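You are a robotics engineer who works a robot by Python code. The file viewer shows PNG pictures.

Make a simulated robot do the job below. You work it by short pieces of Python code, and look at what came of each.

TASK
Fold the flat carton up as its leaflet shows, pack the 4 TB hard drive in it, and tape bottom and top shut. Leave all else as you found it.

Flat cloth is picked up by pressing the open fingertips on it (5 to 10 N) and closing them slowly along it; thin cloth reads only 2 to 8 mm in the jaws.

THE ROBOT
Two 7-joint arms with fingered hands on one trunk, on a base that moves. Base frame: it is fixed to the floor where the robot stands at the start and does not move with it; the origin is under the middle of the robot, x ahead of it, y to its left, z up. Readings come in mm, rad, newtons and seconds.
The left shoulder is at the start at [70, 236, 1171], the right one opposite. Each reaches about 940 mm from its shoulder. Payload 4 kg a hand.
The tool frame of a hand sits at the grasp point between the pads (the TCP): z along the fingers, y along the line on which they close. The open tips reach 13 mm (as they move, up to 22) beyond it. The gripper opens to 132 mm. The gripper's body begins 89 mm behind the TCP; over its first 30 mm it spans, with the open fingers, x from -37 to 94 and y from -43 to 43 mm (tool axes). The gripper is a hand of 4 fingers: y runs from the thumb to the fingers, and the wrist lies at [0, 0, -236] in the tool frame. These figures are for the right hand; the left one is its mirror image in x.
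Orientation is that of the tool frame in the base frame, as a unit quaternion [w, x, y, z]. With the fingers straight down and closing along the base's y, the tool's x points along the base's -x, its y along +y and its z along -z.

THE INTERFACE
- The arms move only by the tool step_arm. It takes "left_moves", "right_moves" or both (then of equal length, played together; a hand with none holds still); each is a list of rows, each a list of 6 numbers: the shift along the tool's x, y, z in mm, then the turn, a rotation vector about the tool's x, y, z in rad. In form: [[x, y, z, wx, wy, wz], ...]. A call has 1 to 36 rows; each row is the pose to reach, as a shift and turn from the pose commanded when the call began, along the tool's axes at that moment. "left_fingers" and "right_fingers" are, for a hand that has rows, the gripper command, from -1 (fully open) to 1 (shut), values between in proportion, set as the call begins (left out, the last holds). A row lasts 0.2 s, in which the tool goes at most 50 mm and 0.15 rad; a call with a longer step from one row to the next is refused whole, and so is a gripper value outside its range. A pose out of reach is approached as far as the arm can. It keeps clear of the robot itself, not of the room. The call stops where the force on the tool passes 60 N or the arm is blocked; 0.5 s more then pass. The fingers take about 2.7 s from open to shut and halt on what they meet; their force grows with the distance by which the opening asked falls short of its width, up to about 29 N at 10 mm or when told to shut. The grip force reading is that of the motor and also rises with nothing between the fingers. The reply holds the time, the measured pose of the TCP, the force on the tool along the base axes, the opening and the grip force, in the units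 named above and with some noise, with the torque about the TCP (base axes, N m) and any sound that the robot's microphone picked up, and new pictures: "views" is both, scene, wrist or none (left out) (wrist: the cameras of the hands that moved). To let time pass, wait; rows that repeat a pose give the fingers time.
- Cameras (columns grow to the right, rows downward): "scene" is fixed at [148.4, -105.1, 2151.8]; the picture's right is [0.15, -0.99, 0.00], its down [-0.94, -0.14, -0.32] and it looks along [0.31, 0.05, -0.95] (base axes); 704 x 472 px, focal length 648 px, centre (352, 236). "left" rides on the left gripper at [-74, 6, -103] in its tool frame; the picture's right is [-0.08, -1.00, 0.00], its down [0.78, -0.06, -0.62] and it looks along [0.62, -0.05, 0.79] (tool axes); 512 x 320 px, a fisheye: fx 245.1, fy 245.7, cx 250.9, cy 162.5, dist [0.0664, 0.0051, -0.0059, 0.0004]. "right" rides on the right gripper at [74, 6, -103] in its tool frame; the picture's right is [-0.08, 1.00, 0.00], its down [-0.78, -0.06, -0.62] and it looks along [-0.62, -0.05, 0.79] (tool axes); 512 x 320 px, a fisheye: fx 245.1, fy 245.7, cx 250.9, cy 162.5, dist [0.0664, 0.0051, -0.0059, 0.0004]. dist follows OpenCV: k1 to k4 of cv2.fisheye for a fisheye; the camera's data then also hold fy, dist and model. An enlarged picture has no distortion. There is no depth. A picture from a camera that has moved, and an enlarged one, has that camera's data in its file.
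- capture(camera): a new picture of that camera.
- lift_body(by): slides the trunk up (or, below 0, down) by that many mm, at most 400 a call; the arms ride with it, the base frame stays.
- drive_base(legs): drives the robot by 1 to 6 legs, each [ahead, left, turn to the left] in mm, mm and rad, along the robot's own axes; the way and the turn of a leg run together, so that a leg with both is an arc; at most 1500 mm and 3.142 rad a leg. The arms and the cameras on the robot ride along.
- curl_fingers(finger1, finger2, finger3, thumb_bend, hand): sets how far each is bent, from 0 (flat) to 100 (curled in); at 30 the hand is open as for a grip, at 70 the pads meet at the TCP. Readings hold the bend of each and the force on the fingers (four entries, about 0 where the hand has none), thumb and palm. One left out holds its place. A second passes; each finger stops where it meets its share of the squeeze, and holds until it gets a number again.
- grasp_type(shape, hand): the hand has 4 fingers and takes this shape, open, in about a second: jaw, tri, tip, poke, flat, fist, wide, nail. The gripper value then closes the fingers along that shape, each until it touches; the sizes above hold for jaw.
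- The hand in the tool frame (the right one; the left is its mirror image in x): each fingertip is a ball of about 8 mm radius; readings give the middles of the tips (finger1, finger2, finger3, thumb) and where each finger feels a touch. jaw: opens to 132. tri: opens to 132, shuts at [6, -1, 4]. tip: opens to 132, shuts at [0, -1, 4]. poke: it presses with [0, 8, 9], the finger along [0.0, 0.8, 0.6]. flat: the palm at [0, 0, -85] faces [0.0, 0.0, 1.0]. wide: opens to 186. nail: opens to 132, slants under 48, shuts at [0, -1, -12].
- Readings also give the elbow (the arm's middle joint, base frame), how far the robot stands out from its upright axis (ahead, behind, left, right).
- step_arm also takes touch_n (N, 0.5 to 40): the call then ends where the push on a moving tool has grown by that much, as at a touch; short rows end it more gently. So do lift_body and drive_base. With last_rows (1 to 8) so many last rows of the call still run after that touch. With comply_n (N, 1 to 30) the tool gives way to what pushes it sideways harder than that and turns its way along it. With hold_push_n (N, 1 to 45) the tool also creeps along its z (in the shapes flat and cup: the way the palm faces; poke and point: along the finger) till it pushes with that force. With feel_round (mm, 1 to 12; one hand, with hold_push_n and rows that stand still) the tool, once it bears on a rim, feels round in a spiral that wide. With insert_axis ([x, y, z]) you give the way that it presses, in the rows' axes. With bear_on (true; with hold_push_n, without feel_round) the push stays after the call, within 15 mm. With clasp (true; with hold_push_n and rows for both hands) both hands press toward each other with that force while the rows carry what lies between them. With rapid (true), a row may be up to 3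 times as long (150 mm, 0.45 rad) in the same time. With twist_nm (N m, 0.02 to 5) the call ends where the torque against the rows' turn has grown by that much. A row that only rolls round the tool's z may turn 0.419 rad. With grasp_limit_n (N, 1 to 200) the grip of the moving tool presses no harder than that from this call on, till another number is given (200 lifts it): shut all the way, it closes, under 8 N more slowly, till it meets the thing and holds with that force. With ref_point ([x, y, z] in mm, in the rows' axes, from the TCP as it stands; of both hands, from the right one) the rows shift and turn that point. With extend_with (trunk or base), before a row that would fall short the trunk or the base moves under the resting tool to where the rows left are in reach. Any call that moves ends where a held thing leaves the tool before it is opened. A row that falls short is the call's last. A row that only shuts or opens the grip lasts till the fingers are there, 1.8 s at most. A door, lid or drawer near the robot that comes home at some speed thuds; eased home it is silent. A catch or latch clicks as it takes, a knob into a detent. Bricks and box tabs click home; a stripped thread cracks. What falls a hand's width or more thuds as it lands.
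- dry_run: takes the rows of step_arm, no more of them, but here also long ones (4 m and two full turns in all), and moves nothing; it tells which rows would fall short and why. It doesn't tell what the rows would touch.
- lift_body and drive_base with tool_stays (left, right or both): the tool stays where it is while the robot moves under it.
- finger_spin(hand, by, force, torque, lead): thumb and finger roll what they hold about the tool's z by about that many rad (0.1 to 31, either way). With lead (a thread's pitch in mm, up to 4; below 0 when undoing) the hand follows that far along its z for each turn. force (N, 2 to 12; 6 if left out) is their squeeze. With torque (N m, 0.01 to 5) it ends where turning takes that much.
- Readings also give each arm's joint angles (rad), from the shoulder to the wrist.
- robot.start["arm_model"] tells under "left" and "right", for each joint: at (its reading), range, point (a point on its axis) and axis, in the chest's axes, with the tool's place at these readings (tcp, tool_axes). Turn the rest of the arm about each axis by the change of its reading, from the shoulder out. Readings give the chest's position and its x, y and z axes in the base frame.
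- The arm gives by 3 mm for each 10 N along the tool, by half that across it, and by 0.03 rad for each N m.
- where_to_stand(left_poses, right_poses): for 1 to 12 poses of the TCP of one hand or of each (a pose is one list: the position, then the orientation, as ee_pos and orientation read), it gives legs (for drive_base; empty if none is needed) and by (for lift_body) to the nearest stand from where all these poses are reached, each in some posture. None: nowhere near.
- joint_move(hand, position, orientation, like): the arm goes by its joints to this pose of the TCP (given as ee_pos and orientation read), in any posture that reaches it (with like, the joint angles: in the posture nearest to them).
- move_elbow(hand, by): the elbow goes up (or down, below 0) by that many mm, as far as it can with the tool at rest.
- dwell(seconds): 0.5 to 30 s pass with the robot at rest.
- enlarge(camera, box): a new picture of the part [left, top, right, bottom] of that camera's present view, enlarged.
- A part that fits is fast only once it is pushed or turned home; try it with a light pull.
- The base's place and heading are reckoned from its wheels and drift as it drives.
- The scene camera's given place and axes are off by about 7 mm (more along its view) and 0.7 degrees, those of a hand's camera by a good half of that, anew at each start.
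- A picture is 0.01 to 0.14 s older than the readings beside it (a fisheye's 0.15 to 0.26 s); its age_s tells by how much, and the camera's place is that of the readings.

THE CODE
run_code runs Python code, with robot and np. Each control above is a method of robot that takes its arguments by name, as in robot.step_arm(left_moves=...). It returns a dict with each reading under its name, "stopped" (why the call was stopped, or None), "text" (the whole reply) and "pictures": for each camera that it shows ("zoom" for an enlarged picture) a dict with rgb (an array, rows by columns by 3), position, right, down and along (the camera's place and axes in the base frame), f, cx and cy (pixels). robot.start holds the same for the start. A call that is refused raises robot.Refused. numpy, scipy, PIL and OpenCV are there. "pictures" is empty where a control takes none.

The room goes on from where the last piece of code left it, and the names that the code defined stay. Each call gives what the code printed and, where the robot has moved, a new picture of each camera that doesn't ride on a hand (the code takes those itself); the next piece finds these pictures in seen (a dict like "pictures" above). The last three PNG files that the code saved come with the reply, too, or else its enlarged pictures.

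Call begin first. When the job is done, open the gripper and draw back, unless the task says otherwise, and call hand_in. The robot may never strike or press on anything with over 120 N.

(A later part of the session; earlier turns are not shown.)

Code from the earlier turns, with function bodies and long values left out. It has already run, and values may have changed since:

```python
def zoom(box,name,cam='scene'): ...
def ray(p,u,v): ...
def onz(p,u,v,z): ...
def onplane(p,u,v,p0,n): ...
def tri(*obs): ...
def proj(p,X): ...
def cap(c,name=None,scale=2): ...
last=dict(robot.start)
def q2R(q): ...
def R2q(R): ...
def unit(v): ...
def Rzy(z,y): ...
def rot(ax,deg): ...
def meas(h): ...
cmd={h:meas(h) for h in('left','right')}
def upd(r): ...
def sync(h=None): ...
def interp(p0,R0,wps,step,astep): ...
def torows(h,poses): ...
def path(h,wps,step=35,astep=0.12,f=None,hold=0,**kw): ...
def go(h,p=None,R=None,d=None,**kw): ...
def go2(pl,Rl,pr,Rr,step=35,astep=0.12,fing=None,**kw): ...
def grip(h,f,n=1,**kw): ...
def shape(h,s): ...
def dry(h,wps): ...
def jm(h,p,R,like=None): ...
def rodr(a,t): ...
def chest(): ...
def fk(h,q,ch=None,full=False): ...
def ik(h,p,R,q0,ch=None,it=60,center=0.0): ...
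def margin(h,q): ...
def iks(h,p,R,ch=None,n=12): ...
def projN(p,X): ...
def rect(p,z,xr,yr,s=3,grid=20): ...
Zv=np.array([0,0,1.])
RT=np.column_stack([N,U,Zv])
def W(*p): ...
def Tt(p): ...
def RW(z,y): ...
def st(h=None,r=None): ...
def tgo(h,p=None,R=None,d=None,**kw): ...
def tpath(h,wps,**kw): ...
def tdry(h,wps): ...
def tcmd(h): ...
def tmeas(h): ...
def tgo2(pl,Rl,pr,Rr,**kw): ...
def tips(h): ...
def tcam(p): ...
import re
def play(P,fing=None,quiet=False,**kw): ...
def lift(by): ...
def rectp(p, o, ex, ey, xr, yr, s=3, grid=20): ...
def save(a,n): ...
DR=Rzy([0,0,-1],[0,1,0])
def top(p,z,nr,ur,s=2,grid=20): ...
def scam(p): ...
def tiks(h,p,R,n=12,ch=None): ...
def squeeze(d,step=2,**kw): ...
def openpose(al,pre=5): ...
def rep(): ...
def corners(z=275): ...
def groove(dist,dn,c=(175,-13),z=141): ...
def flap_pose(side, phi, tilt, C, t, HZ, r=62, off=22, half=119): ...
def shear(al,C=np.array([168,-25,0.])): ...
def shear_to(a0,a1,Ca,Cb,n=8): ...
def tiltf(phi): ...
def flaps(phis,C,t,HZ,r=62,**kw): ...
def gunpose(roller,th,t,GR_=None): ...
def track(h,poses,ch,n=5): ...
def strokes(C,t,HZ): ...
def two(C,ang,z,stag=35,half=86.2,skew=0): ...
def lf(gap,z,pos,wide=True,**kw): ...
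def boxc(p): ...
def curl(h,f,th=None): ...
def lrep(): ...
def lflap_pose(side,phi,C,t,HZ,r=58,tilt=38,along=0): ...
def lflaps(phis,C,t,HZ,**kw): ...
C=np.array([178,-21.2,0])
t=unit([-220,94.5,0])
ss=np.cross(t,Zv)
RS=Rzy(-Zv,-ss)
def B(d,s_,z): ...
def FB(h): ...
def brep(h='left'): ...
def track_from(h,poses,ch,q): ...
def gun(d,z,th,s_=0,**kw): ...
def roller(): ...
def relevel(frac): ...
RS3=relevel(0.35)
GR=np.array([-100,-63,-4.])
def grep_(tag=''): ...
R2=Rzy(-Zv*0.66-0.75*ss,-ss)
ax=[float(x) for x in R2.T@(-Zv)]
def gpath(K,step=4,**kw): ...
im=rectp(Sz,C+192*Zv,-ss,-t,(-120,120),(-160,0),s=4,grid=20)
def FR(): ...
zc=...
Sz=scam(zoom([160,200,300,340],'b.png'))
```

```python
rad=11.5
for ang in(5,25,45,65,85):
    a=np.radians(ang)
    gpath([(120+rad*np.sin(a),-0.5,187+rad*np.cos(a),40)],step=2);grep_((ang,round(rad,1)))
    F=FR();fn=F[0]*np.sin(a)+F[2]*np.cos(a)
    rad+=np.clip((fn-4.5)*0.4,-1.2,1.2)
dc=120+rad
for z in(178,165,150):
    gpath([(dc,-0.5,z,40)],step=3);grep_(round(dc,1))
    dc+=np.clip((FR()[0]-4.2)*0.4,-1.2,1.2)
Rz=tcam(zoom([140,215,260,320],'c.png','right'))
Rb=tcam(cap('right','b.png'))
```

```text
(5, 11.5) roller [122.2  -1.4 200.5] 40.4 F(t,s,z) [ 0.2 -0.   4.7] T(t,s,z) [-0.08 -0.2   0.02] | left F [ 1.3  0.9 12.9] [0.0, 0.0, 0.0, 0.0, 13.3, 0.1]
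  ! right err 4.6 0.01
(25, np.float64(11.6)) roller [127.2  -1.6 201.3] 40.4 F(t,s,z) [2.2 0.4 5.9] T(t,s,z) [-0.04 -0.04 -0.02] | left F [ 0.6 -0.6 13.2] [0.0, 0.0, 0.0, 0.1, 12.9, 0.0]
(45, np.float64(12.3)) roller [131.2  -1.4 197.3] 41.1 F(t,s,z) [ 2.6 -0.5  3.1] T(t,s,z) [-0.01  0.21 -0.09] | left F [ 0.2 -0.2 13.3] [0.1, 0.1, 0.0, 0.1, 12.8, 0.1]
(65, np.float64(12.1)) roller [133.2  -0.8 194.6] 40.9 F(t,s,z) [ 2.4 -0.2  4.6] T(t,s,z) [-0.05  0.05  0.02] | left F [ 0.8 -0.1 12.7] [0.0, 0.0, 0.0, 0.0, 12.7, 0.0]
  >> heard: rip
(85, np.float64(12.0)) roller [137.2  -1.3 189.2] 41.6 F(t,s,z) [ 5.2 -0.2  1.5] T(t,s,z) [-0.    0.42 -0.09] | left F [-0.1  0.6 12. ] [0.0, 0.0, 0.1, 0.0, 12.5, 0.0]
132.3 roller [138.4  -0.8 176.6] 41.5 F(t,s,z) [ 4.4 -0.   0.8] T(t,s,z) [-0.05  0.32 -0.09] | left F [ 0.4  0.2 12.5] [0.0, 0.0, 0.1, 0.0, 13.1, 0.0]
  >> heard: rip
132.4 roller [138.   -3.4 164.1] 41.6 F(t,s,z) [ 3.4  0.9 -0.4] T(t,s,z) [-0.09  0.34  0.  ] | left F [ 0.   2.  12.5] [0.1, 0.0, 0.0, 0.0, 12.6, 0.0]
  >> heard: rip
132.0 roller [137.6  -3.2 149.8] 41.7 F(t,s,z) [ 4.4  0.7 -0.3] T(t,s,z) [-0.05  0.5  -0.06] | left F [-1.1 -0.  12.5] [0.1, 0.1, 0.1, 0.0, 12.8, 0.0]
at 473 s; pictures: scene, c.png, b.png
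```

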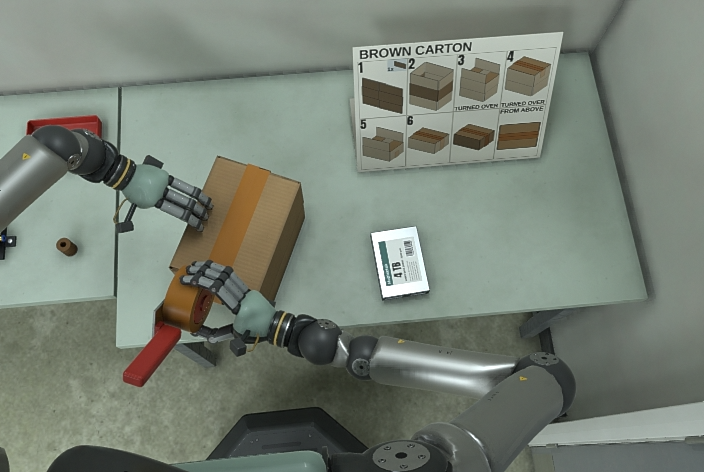

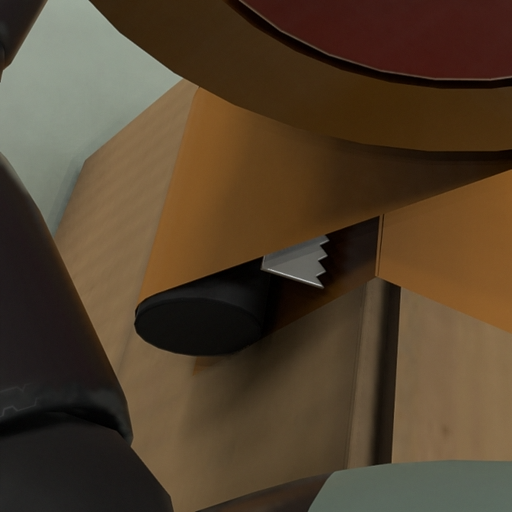

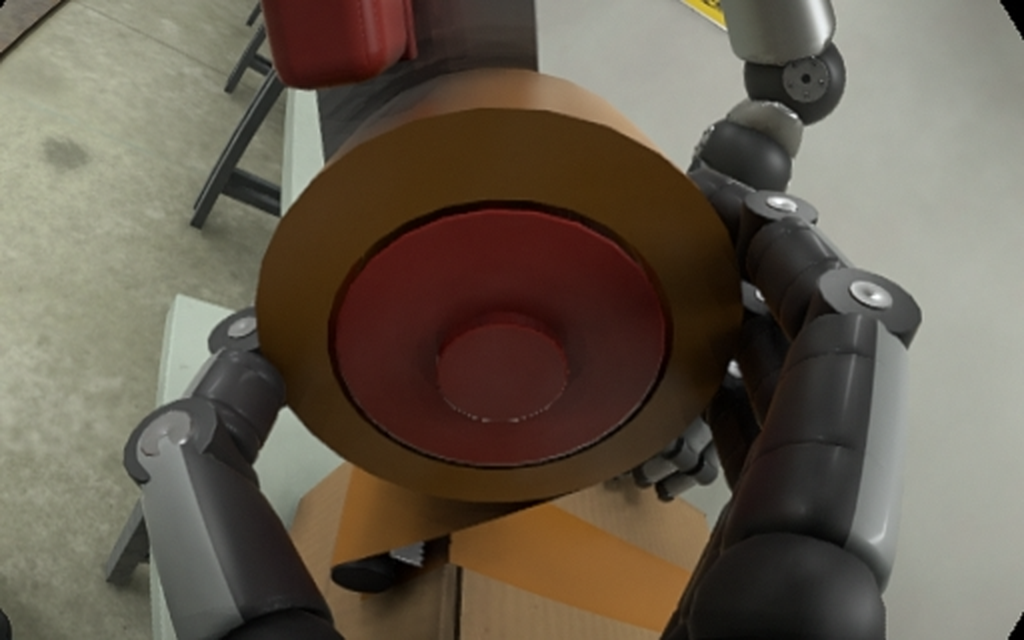

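```python
gpath([(dc,0.5,128,40)],step=3);grep_()
for th in(44,48,51,54,57):
    r=gpath([(dc,0.5,128,th)],step=2);grep_(th)
    if 'heard' in r['text'] and re.search(r'heard: .*(?<!rip)(cut|snap|tear|click|zip)',r['text']):break
    if FR()[0]>8:break
Rz=tcam(zoom([140,215,260,320],'c.png','right'))
```

```text
roller [137.7  -1.5 127.8] 41.4 F(t,s,z) [ 4.2  0.1 -0.3] T(t,s,z) [-0.02  0.39 -0.06] | left F [ 0.6  0.3 13.2] [0.1, 0.0, 0.0, 0.1, 13.2, 0.0]
44 roller [137.2  -1.3 127.2] 45.4 F(t,s,z) [ 4.2 -0.2  0.4] T(t,s,z) [-0.05  0.39 -0.07] | left F [-0.2 -0.2 12.4] [0.0, 0.0, 0.0, 0.1, 12.5, 0.0]
  >> heard: snap
48 roller [137.3  -0.3 128.6] 49.7 F(t,s,z) [4.8 0.4 0.5] T(t,s,z) [-0.06  0.3  -0.09] | left F [-1.  -1.1 12.5] [0.1, 0.1, 0.0, 0.1, 12.1, 0.0]
at 477 s; pictures: scene, c.png
```

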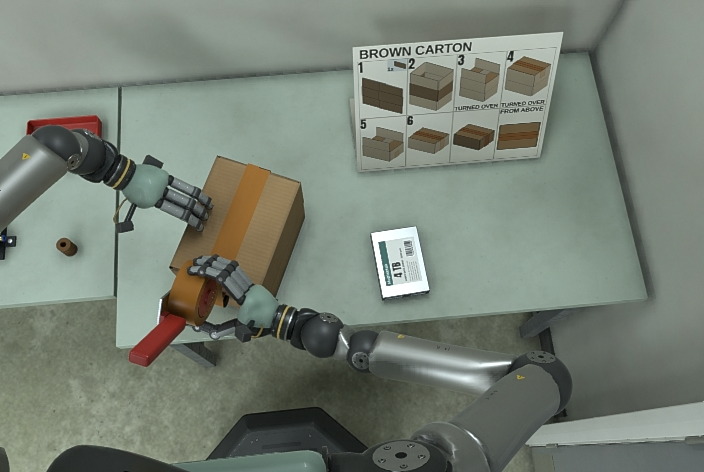

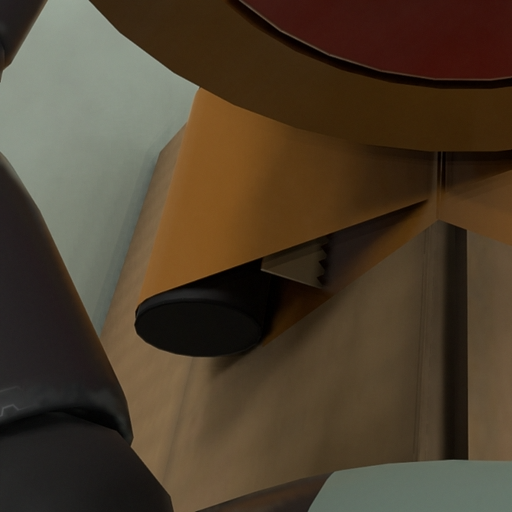

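```python
gpath([(dc+14,0.5,128,48)],step=2);grep_()
Rz=tcam(zoom([140,215,260,320],'c.png','right'))
gpath([(dc+45,0.5,132,48)],step=5);grep_()
Rz=tcam(zoom([120,200,300,320],'b.png','right'))
```

```text
roller [149.7  -0.9 129.3] 48.8 F(t,s,z) [-0.7  0.1 -0.4] T(t,s,z) [-0.06 -0.02  0.02] | left F [ 0.3 -0.9 12.4] [0.0, 0.0, 0.0, 0.0, 12.7, 0.1]
  ! right err 4.7 0.008
 roller [177.7  -2.  135.5] 48.2 F(t,s,z) [ 0.1 -1.3  0. ] T(t,s,z) [-0.04 -0.07 -0.03] | left F [ 0.6  0.6 13.1] [0.0, 0.1, 0.0, 0.1, 13.2, 0.0]
at 481 s; pictures: scene, c.png, b.png
```

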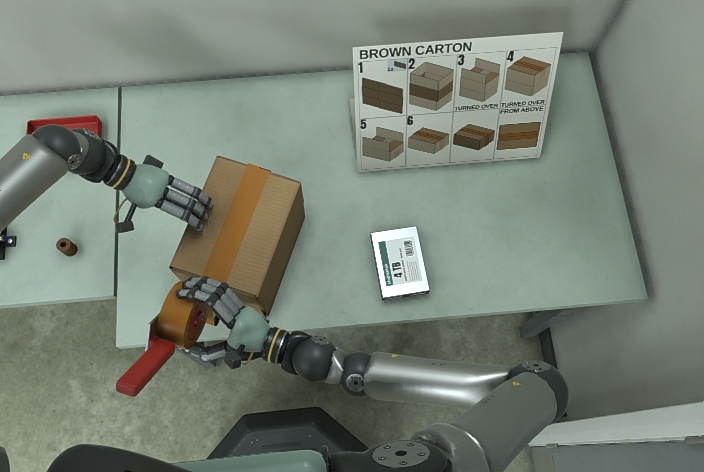

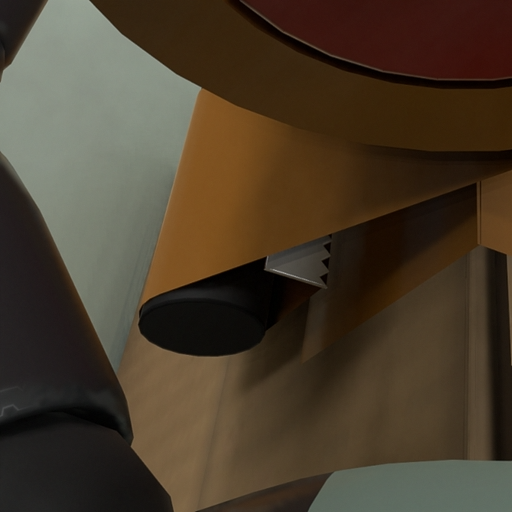

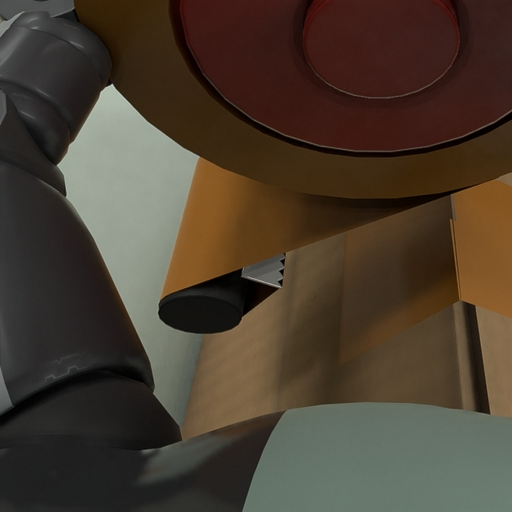

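```python
gpath([(dc+55,0,200,60),(dc+30,-120,280,80)],step=25)
sync('left');tgo('left',d=[0,0,60],step=10,quiet=True)
xa=unit([-1,-0.6,0]);Rpark=np.column_stack([xa,np.cross(-Zv,xa),-Zv]);ppark=np.array([190,-570,31.])
print('roller at',ppark+Rpark@GR,'handle end',ppark+Rpark@np.array([195,-40,0]))
r=tdry('right',[([120,-420,300],Rzy([0.1,0.5,-1],[0.5,1,0])),(ppark+[0,0,150],Rpark),(ppark,Rpark)])
Sz=scam(zoom([150,140,330,330],'a.png'))
```

```text
! right err 5.6 0.01
  ! left err 4.5 0.007
roller at [ 308.163 -572.572   35.   ] handle end [  43.369 -704.626   31.   ]
every row is in reach
right fingertips at the last pose, as now bent (base frame): [[617.0, -344.0, 824.0], [629.0, -325.0, 823.0], [648.0, -311.0, 824.0], [712.0, -406.0, 825.0]]
at 486 s; pictures: scene, a.png
```

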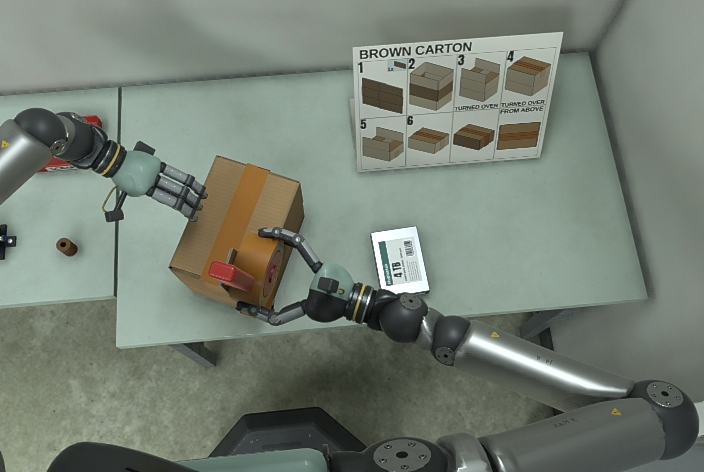

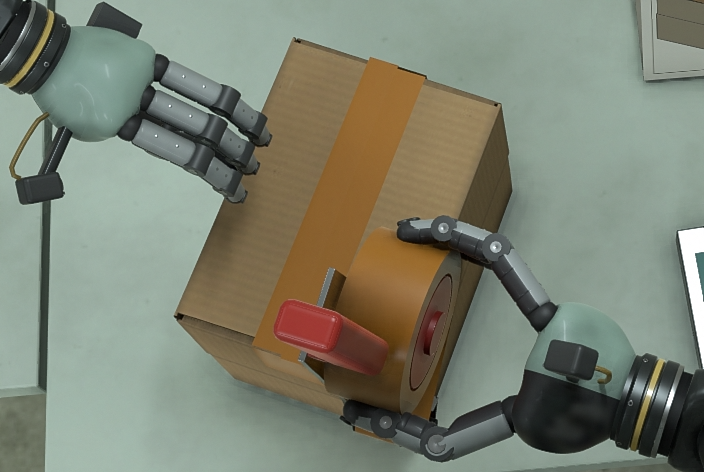

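```python
ppark=np.array([178,-570,31.])
tpath('right',[([120,-420,300],Rzy([0.1,0.5,-1],[0.5,1,0])),(ppark+[0,0,150],Rpark),(ppark+[0,0,20],Rpark)],step=25,astep=0.09)
tgo('right',ppark+[0,0,-6],Rpark,step=2,touch_n=5)
parked=tmeas('right')
grip('right',-1,n=4)
tgo('right',d=[0,0,90],step=10)
Rp1=tcam(cap('right','b.png'))
Sz=scam(zoom([150,140,330,330],'a.png'))
```

```text
right p [ 179.8 -568.8   51.4] z [-0.01  0.01 -1.  ] y [-0.52  0.85  0.01] F [-0.3  0.7 -3.6] T [ 0.04 -0.05  0.  ] gap 92.4 gf 28.9 ff [10.6, 9.9, 11.3, 0.1, 29.4, 0.0] q [ 1.42  0.88 -2.12  0.91 -0.97  0.32 -0.39]
  ! right err 8.1 0.02
  >> stopped in row 11 (right hand): the force on the tool changed by as much as was asked; the commanded pose now lies on the row's line, as far along as the tool got
right p [ 179.2 -568.9   32.9] z [-0.02  0.01 -1.  ] y [-0.52  0.85  0.01] F [ 0.2 -0.  -1.4] T [-0.03  0.16 -0.01] gap 92.3 gf 29.2 ff [10.7, 9.8, 11.5, 0.0, 29.4, 0.0] q [ 1.37  0.84 -2.12  0.84 -0.94  0.35 -0.39]
right p [ 180.1 -569.2   32.7] z [-0.01  0.01 -1.  ] y [-0.52  0.85  0.01] F [ 0.4 -0.3  0.2] T [ 0.02  0.01 -0.02] gap 131.5 gf 0.0 ff [0.0, 0.1, 0.1, 0.1, 0.1, 0.0] q [ 1.37  0.85 -2.12  0.84 -0.94  0.34 -0.39]
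right p [ 178.5 -568.9  122.2] z [-0.01  0.01 -1.  ] y [-0.52  0.85  0.01] F [-0.5  0.6 -0.4] T [ 0.01 -0.   -0.04] gap 131.5 gf 0.1 ff [0.1, 0.0, 0.0, 0.0, 0.0, 0.0] q [ 1.59  0.98 -2.09  1.05 -1.13  0.26 -0.4 ]
at 502 s; pictures: scene, b.png, a.png
```

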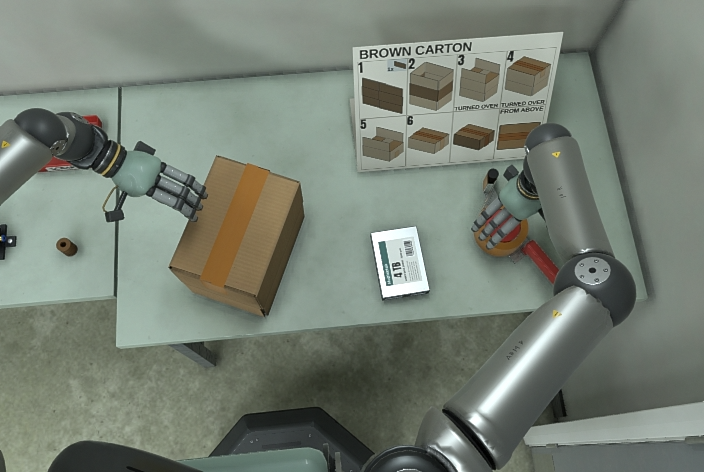

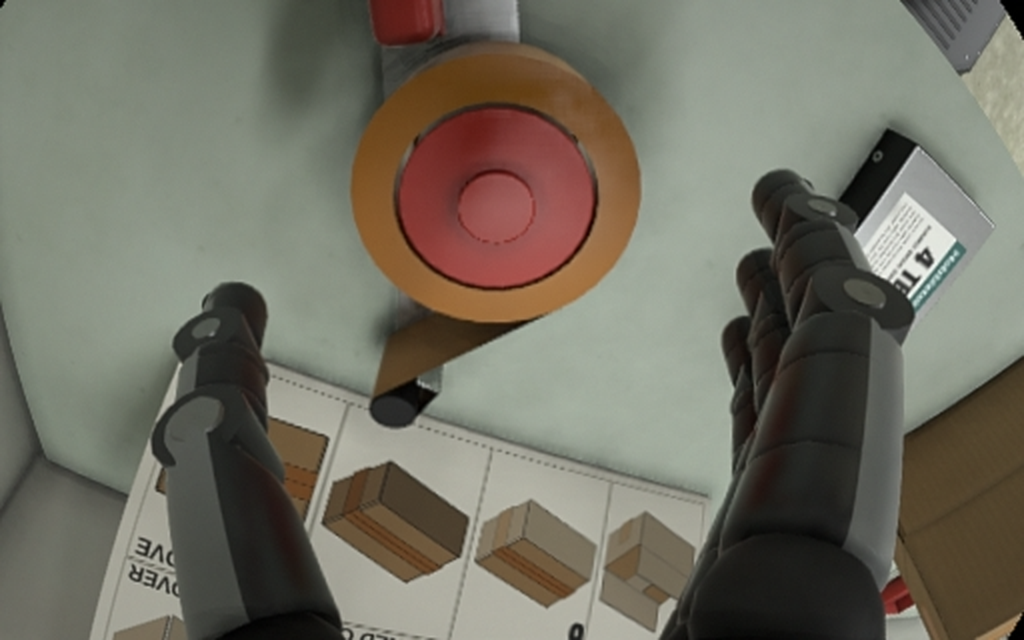

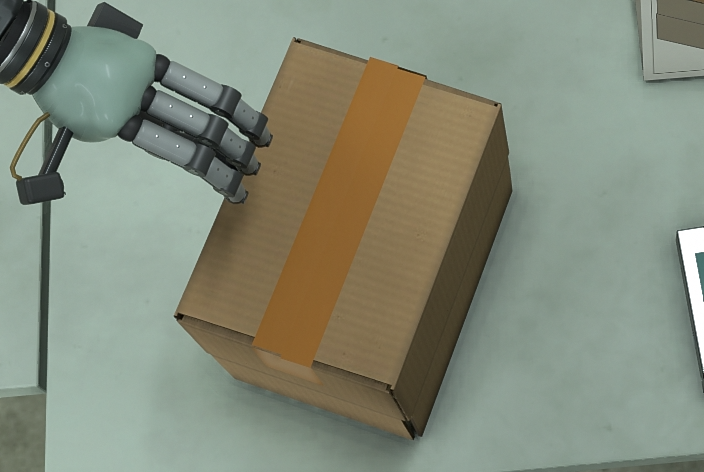

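```python
tgo('right',[150,-480,260],Rzy([0,0.3,-1],[0,1,0]),quiet=True)
tpath('left',[(B(60,40,300),RS),(B(150,0,270),RS)],f=-1,grasp_limit_n=200,quiet=True)
Lc=tcam(cap('left'))
u,v=proj(Lc,B(122,0,150));Lz=tcam(zoom([int(u-70),int(v-70),int(u+70),int(v+70)],'b.png','left'))
save(rectp(Lz,B(122,0,0),-ss,Zv,(-90,90),(70,210),s=4,grid=10),'a.png')
shape('left','wide')
tgo('left',B(0,0,230),RS,quiet=True)
tgo('left',B(0,0,160),RS,step=3,touch_n=3);brep()
Lc=tcam(cap('left','c.png'))
```

```text
! left err 6.7 0.011
  ! left err 5.2 0.013
  ! left err 5.6 0.01
  >> stopped in row 23 (left hand): the force on the tool changed by as much as was asked; the commanded pose now lies on the row's line, as far along as the tool got
left p [178.8 -22.  165.5] z [-0.01  0.   -1.  ] y [-0.39 -0.92  0.  ] F [ 0.3 -1.7  0.5] T [-0.06 -0.02 -0.02] gap 185.4 gf 0.1 ff [0.1, 0.3, 1.6, 0.0, 1.2, 0.0] q [ 1.7   0.02 -2.09  1.32 -1.1   0.26  0.9 ]
left tips [[22.0, -103.0, 179.0], [-0.0, -103.0, 179.0], [-25.0, -101.0, 177.0], [-2.0, 103.0, 183.0]] F(t,s,z) [-0.9 -1.5  0.5] [0.1, 0.3, 1.6, 0.0, 1.2, 0.0]
at 514 s; pictures: scene, b.png, a.png, c.png
```

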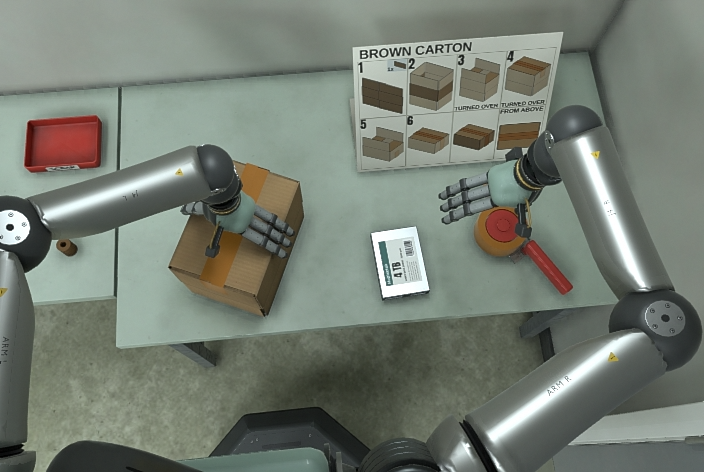

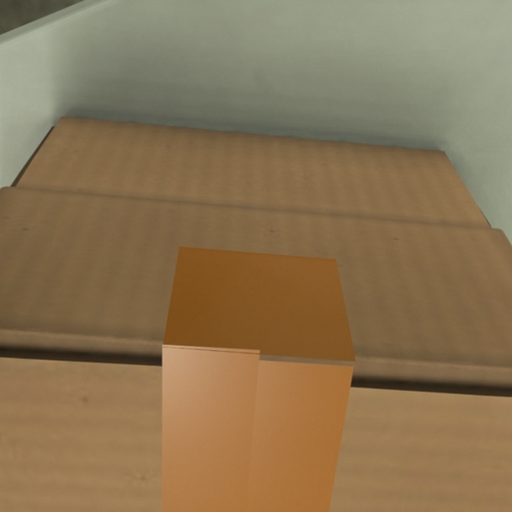

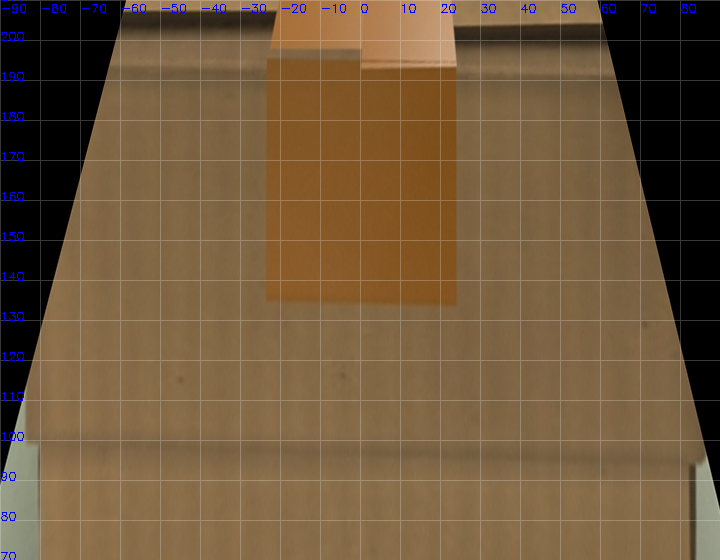

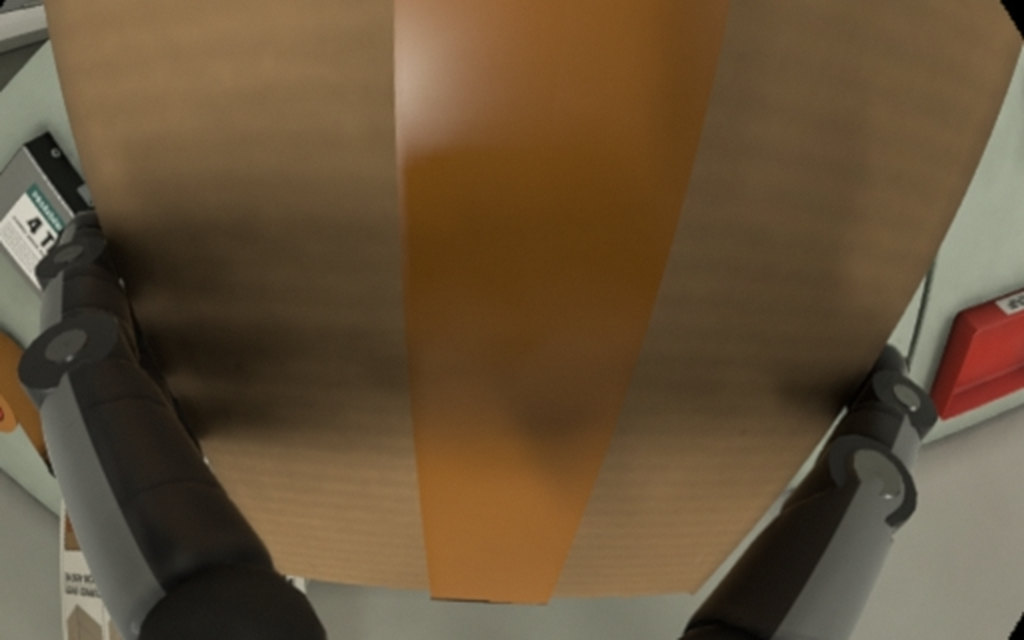

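```python
tgo('left',d=[0,0,5],step=3,quiet=True)
grip('left',0.5 if False else -0.5,n=5,grasp_limit_n=9);brep()
p,R=tcmd('left')
beta=np.degrees(np.arctan2(t[1],-t[0]));print(beta)
wps=[(p+np.array([-6,-4,1])*i/12,rot([0,0,1],-(90-beta)*i/12)@R) for i in range(1,13)]
tpath('left',wps,astep=0.07);brep()
grip('left',-1,n=3,quiet=True)
tgo('left',d=[0,0,70],step=10,quiet=True)
tgo('left',[150,260,280],Rzy([0,-0.6,-1],[0,-1,0]),quiet=True)
S=corners(191)
```

```text
left p [175.9 -20.8 170. ] z [-0.01  0.   -1.  ] y [-0.39 -0.92 -0.  ] F [-0.4  0.9  1.5] T [-0.02 -0.    0.  ] gap 180.7 gf 5.2 ff [1.7, 1.0, 1.6, 0.0, 4.5, 0.1] q [ 1.71  0.03 -2.09  1.33 -1.1   0.26  0.9 ]
left tips [[25.0, -99.0, 180.0], [2.0, -100.0, 180.0], [-22.0, -100.0, 179.0], [3.0, 99.0, 184.0]] F(t,s,z) [0.7 0.7 1.5] [1.7, 1.0, 1.6, 0.0, 4.5, 0.1]
23.24572166247447
left p [171.7 -25.3 171.3] z [-0.    0.02 -1.  ] y [-1.  0.  0.] F [-0.6  0.5  1. ] T [-0.02 -0.05  0.08] gap 182.1 gf 5.0 ff [0.7, 1.1, 0.9, 0.0, 2.9, 0.0] q [ 1.81 -0.04 -2.26  1.39 -0.93  0.35 -0.13]
left tips [[104.0, -24.0, 182.0], [95.0, -46.0, 182.0], [85.0, -66.0, 182.0], [-88.0, 34.0, 185.0]] F(t,s,z) [0.7 0.2 1. ] [0.7, 1.1, 0.9, 0.0, 2.9, 0.0]
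  ! left err 4.2 0.008
at 529 s; pictures: scene, a.png
```

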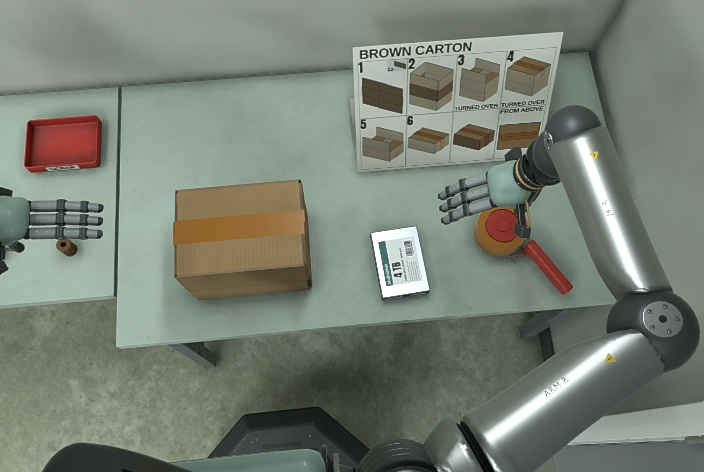

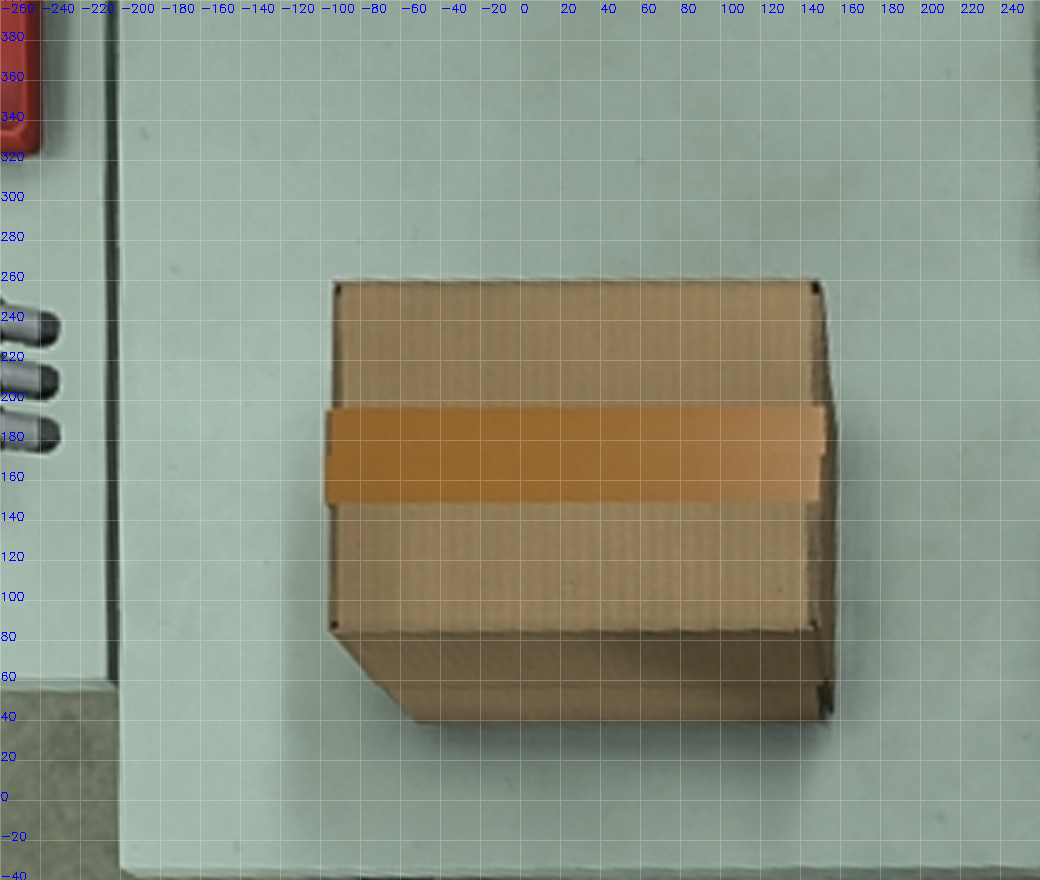

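```python
shape('left','jaw')
tgo2([172,260,420],None,[172,-330,420],Rzy([0,0.6,-1],[0,1,0]),fing={'left':0.85,'right':0.85},quiet=True)
lift(-160)
def flipR(h,ang,pitch=0):
    z=np.array([0,1.,0]) if h=='right' else np.array([0,-1.,0])
    R=rot([0,1,0],ang)@Rzy(z,[0,0,-1])     # ang 0: fingers down; 90: fingers toward robot; 180: fingers up
    return rot([1,0,0],-pitch*z[1])@R
print(flipR('right',90)[:,1],flipR('right',180,10)[:,2],flipR('left',180,10)[:,2])
for h,u in(('right',-200),('left',150)):
    mid=Rzy([0,np.sign(-u),-0.0],[0,0,1])
    r=tdry(h,[([172,u*1.25,250],flipR(h,180)),([172,u*1.25,250],flipR(h,90)),([172,u*1.25,200],flipR(h,0)),([172,u,113],flipR(h,0)),([172,u*0.8,113],flipR(h,0)),([172,u*0.8,190],flipR(h,0)),([172,u*0.8,190],flipR(h,90)),([172,u*0.8,190],flipR(h,180)),([172,u*0.8,78],flipR(h,180,12))])
```

```text
chest [-376.  -24.  407.]
[-1.  0. -0.] [ 0.     0.985 -0.174] [ 0.    -0.985 -0.174]
every row is in reach
right fingertips at the last pose, as now bent (base frame): [[529.0, 29.0, 888.0], [551.0, 35.0, 888.0], [574.0, 40.0, 888.0], [553.0, 27.0, 861.0]]
every row is in reach
left fingertips at the last pose, as now bent (base frame): [[467.0, 286.0, 887.0], [489.0, 290.0, 887.0], [511.0, 297.0, 887.0], [487.0, 299.0, 860.0]]
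at 535 s; pictures: scene
```

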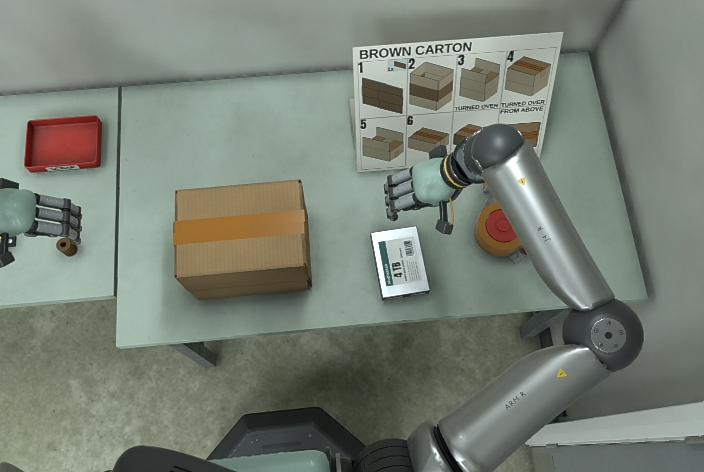

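```python
tgo2([172,187,250],flipR('left',180),[172,-245,250],flipR('right',180),quiet=True)
Rc=tcam(cap('right'))
tgo2([172,187,250],flipR('left',90),[172,-245,250],flipR('right',90),quiet=True)
tgo2([172,150,210],flipR('left',0),[172,-205,210],flipR('right',0),quiet=True)
tgo2([172,135,115],None,[172,-190,115],None,step=15,touch_n=5)
print(Tt(last['left_elbow']),Tt(last['right_elbow']))
Rc=tcam(cap('right','b.png'));Lc=tcam(cap('left','c.png'))
save(np.vstack([rectp(Rc,[172,-150,0],[1,0,0],Zv,(-90,90),(70,210),s=3,grid=10),rectp(Lc,[172,95,0],[-1,0,0],Zv,(-90,90),(70,210),s=3,grid=10)]),'a.png')
```

```text
left p [173.9 134.8 113. ] z [ 0. -1. -0.] y [-0.01  0.   -1.  ] F [ 0.2  0.8 -1.1] T [ 0.02 -0.05  0.01] gap 11.1 gf 0.1 ff [0.0, 0.0, 0.1, 0.1, 0.1, 0.1] q [ 1.28  0.87 -2.11  1.3   0.78  1.11 -1.57]
right p [ 172.9 -189.4  112.9] z [0. 1. 0.] y [-0.  0. -1.] F [ 1.  -0.2 -0.1] T [-0.03  0.01 -0.02] gap 11.3 gf 0.1 ff [0.0, 0.1, 0.1, 0.1, 0.0, 0.0] q [ 1.25  0.93 -2.09  1.31  0.8   1.12 -1.57]
[-92.329 469.053 313.3  ] [ -88.469 -519.589  313.8  ]
at 549 s; pictures: scene, b.png, c.png, a.png
```

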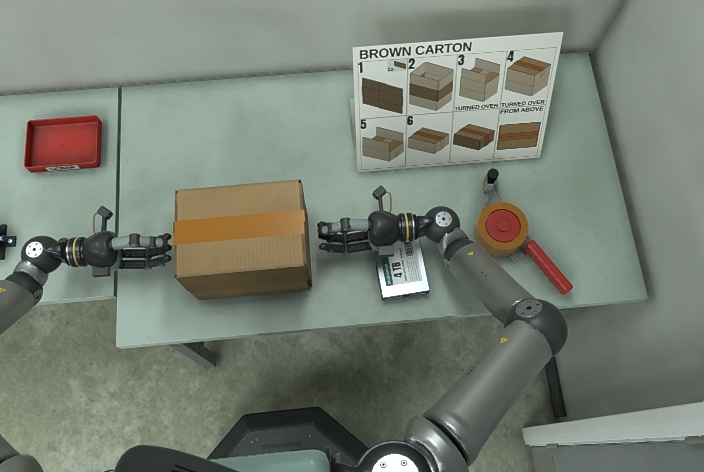

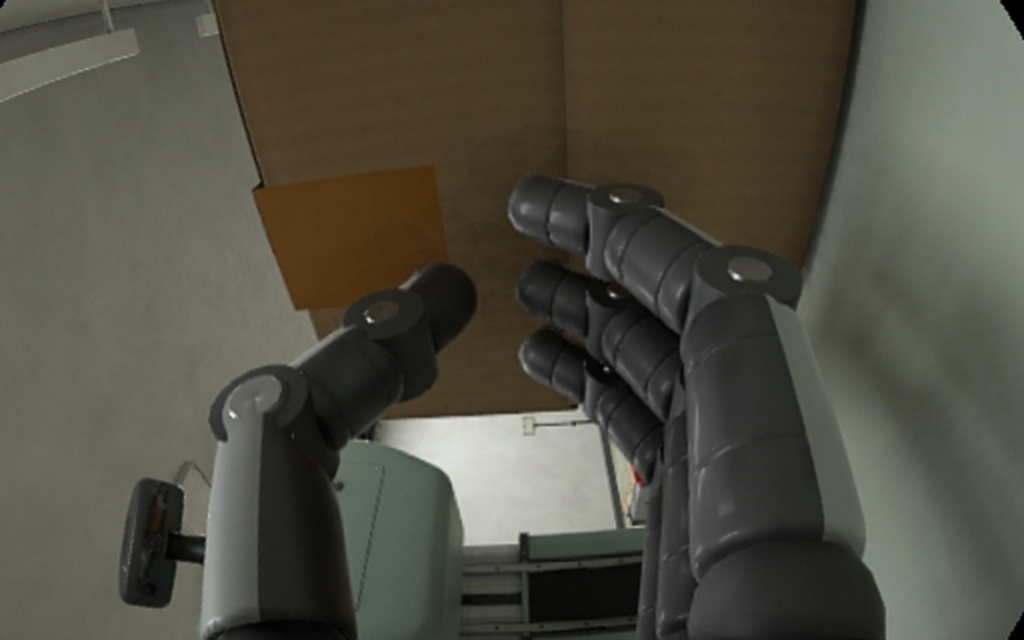

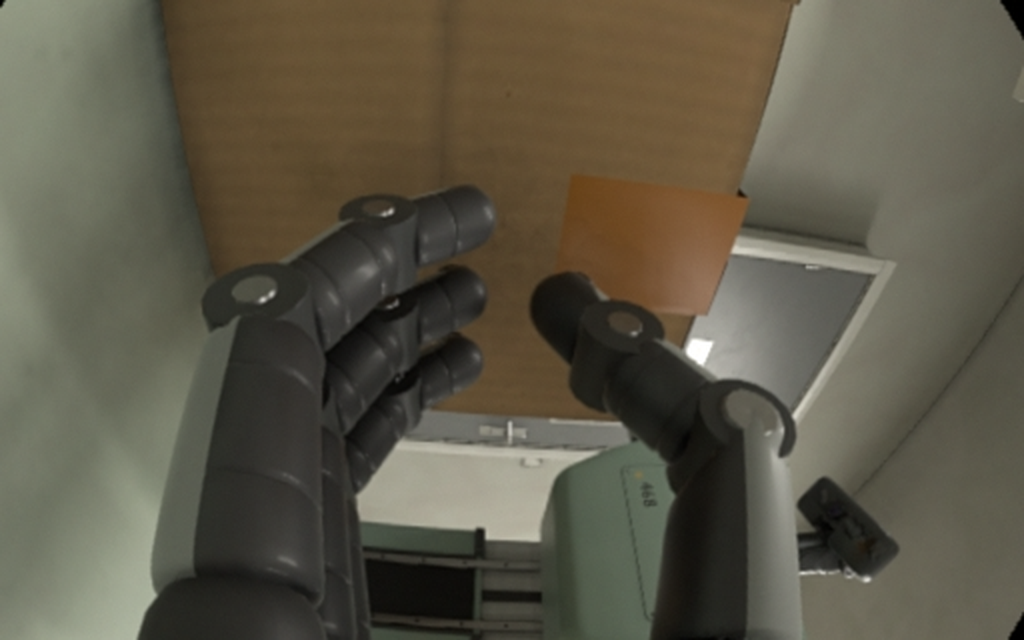

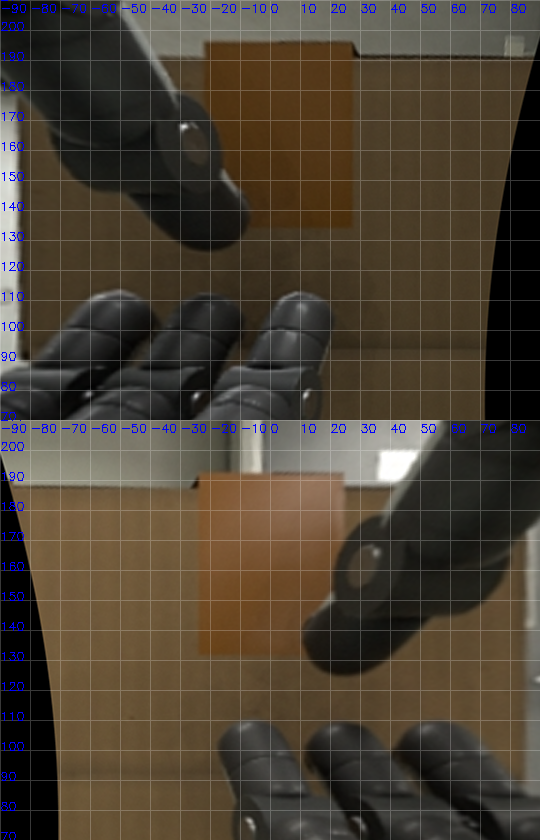

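```python
tgo2([172,114,119],None,[172,-169,119],None,step=6,quiet=True)
for i in range(10):
    squeeze(2)
    if -(RT.T@last['right_force'])[1]>8.5:break
print(tips('left'),tips('right'))
```

```text
dist 277.7 FL [0.  0.  0.4] FR [-1.1 -0.2 -0.2] [0.0, 0.1, 0.1, 0.1, 0.0, 0.1] [0.1, 0.1, 0.0, 0.1, 0.0, 0.0]
dist 276.2 FL [-0.1  2.6 -0.3] FR [ 0.5 -2.4  0.7] [0.0, 1.7, 0.0, 0.0, 0.7, 0.0] [1.8, 0.1, 0.2, 0.0, 0.6, 0.1]
dist 276.6 FL [-0.1  6.9  0.6] FR [ 0.5 -7.2  1.1] [0.0, 0.8, 0.1, 0.1, 5.5, 0.1] [0.0, 0.0, 0.2, 0.1, 6.3, 0.0]
  ! left err 5.2 0.006
  ! right err 5.2 0.008
dist 277.2 FL [-0.7 11.6  2. ] FR [  0.2 -10.1  -0.1] [0.0, 0.6, 0.2, 0.0, 10.4, 0.0] [0.1, 0.0, 1.4, 0.1, 9.3, 0.0]
[[195.4 106.2 106.3]
 [172.5 106.6 106.2]
 [149.5 106.8 107. ]
 [173.4 108.3 134.5]] [[ 196.  -161.2  106.2]
 [ 173.1 -161.3  106.7]
 [ 150.  -160.3  106. ]
 [ 172.4 -163.   133.4]]
at 553 s; pictures: scene
```

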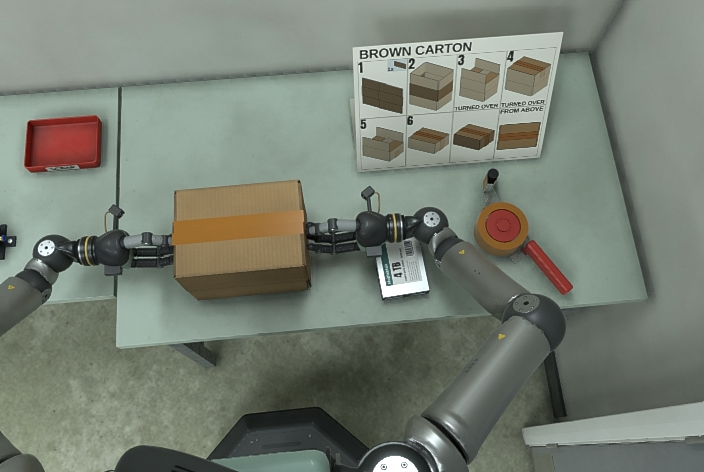

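```python
def flipR2(h,ang,lead=2.2,pitch=0):
    R=flipR(h,ang,pitch)
    return R@rot([1,0,0],lead)   # +y side (fingers) moves along +z
print(flipR2('right',0)[:,1])
pl,pr=tcmd('left')[0],tcmd('right')[0]
tgo2(pl,flipR2('left',0),pr,flipR2('right',0))
def flip(angs,zs,pitch=None,du=0,**kw):
    P={'left':[],'right':[]}
    for i,(a,z) in enumerate(zip(angs,zs)):
        pt=0 if pitch is None else pitch[i]
        P['left'].append((W(172,pl[1]+du,z),RT@flipR2('left',a,pitch=pt)));P['right'].append((W(172,pr[1]-du,z),RT@flipR2('right',a,pitch=pt)))
    return play(P,**kw)
flip([0]*6,np.linspace(125,185,6))
if sum(last['right_finger forces'])>5:
    flip(np.linspace(5,90,18),[185]*18)
```

```text
[ 0.     0.038 -0.999]
  ! left err 4.4 0.011
  ! right err 4.3 0.007
left p [174.  109.8 118. ] z [ 0.   -1.    0.03] y [-0.01 -0.03 -1.  ] F [-0.7 11.5 -0.2] T [ 0.02  0.   -0.13] gap 10.7 gf 0.1 ff [0.4, 3.0, 3.4, 0.0, 4.0, 0.0] q [ 1.26  0.85 -2.09  1.32  0.79  1.06 -1.58]
right p [ 174.4 -164.6  118.4] z [0.01 1.   0.04] y [-0.    0.04 -1.  ] F [  0.1 -10.5  -0.2] T [-0.    0.02  0.06] gap 10.2 gf 0.1 ff [0.7, 2.5, 3.2, 0.1, 4.4, 0.0] q [ 1.25  0.91 -2.09  1.34  0.8   1.07 -1.58]
  ! left err 6.4 0.013
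  ! right err 6.0 0.009
left p [173.9 112.1 184.6] z [ 0.   -1.    0.03] y [-0.01 -0.03 -1.  ] F [-0.  12.8 -0.2] T [ 0.17  0.01 -0.09] gap 10.9 gf 0.1 ff [0.7, 7.9, 3.5, 0.1, 0.0, 0.1] q [ 1.45  0.93 -2.15  1.49  0.7   1.01 -1.57]
right p [ 173.5 -166.6  183.3] z [0.01 1.   0.03] y [-0.    0.03 -1.  ] F [  0.7 -11.9  -0.4] T [-0.12  0.01  0.08] gap 9.2 gf 0.1 ff [2.0, 5.2, 5.1, 0.1, 0.0, 0.0] q [ 1.44  1.   -2.15  1.51  0.7   1.02 -1.58]
  ! left err 5.2 0.003
  ! right err 6.2 0.006
left p [173.5 110.8 183.4] z [ 0.04 -1.   -0.  ] y [-1.   -0.04  0.  ] F [ 0.6 10.5  0.4] T [-0.08 -0.01 -0.09] gap 11.0 gf 0.1 ff [0.3, 5.8, 4.7, 0.0, 0.1, 0.1] q [ 1.33  1.03 -1.86  1.59  0.29  1.   -0.24]
right p [ 173.5 -166.8  183.6] z [ 0.04  1.   -0.  ] y [-1.    0.04  0.01] F [  0.1 -10.7  -0.8] T [ 0.02 -0.01  0.17] gap 10.4 gf 0.1 ff [3.1, 3.3, 4.6, 0.0, 0.0, 0.1] q [ 1.35  1.09 -1.91  1.61  0.34  1.   -0.22]
at 559 s; pictures: scene
```

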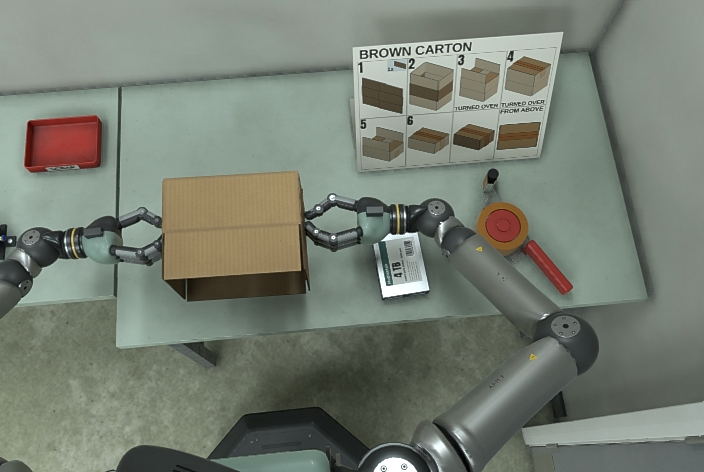

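```python
flip(np.linspace(95,180,18),[185]*18,quiet=True)
P={'left':[],'right':[]}
for i in range(1,9):
    pt=10*i/8;du=2.2*i/8;z=185-(185-95)*i/8
    P['left'].append((W(172,pl[1]+du,z),RT@flipR2('left',180,pitch=pt)));P['right'].append((W(172,pr[1]-du,z),RT@flipR2('right',180,pitch=pt)))
play(P)
for i in range(14):
    tgo2(tcmd('left')[0]+[0,0,-2.5],None,tcmd('right')[0]+[0,0,-2.5],None,quiet=True)
    fz=last['left_force'][2]+last['right_force'][2]
    print(round(tmeas('left')[0][2],1),round(fz,1))
    if fz>2.5:break
```

```text
! left err 6.8 0.007
  ! right err 5.7 0.007
  ! left err 4.7 0.002
left p [173.3 112.7  95.2] z [-0.   -0.98 -0.21] y [-0.   -0.21  0.98] F [ 0.3  8.9 -0.2] T [-0.04 -0.03 -0.01] gap 10.7 gf 0.1 ff [3.3, 2.7, 2.7, 0.0, 0.0, 0.0] q [ 1.23  0.96 -1.72  1.48 -0.21  0.97  0.93]
right p [ 173.2 -166.9   94.4] z [ 0.    0.98 -0.21] y [0.01 0.21 0.98] F [ 0.3 -7.9 -0.3] T [0.07 0.06 0.03] gap 10.1 gf 0.0 ff [4.1, 2.0, 2.7, 0.1, 0.1, 0.0] q [ 1.23  1.03 -1.75  1.51 -0.15  0.98  0.96]
  ! left err 5.9 0.004
  ! right err 6.1 0.009
90.4 -2.3
  ! left err 5.8 0.004
  ! right err 4.1 0.01
88.2 -1.8
  ! left err 6.3 0.004
  ! right err 4.3 0.01
86.7 -0.1
  ! left err 5.4 0.004
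  ! right err 4.1 0.01
85.4 0.3
  ! right err 5.3 0.009
81.4 0.7
  ! left err 4.6 0.006
  ! right err 5.7 0.009
79.9 1.5
  ! left err 5.4 0.005
  ! right err 5.7 0.008
79.0 6.3
at 570 s; pictures: scene
```

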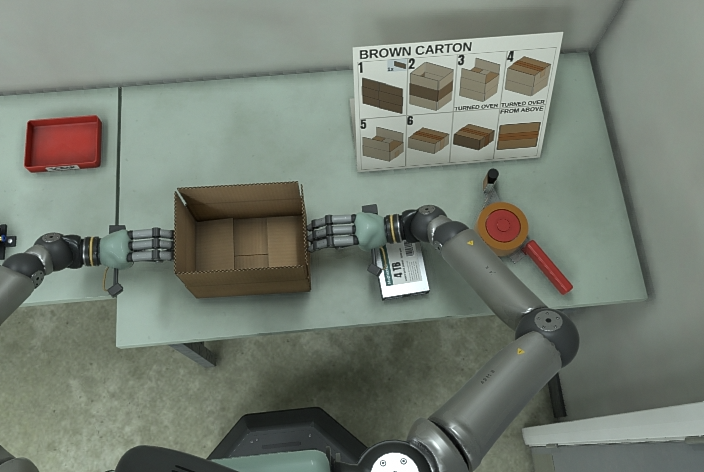

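```python
tgo2(tcmd('left')[0]+[0,25,4],None,tcmd('right')[0]+[0,-25,4],None,step=5,quiet=True)
tgo2([172,190,200],Rzy([0,-1,-0.8],[0,-1,1]),[160,-260,200],Rzy([0,1,-0.8],[0,1,1]),quiet=True)
lift(110)
tgo2([130,250,300],Rzy([0,-0.4,-1],[0,-1,0]),[100,-340,130],DR,fing={'right':-1})
Rd=tcam(cap('right','b.png'))
save(top(Rd,26,(20,230),(-450,-240),s=4),'a.png')
S=scam(cap('scene'));save(top(S,187,(40,300),(-200,140),s=3),'c.png')
```

```text
chest [-376.  -25.  509.]
left p [130.2 251.2 300.3] z [ 0.01 -0.37 -0.93] y [-0.   -0.93  0.37] F [ 0.2  1.1 -0.9] T [ 0.01 -0.01 -0.03] gap 9.8 gf 0.1 ff [0.0, 0.0, 0.0, 0.0, 0.0, 0.0] q [ 2.14  1.02 -2.08  1.83 -1.18  0.53  0.85]
right p [ 103.  -341.4  128.4] z [ 0.01  0.   -1.  ] y [0. 1. 0.] F [-0.2  0.1 -1. ] T [ 0.    0.02 -0.01] gap 130.3 gf 0.1 ff [0.1, 0.1, 0.0, 0.0, 0.1, 0.1] q [ 1.87  0.96 -2.2   1.92 -1.14  0.02  0.93]
at 578 s; pictures: scene, b.png, a.png, c.png
```

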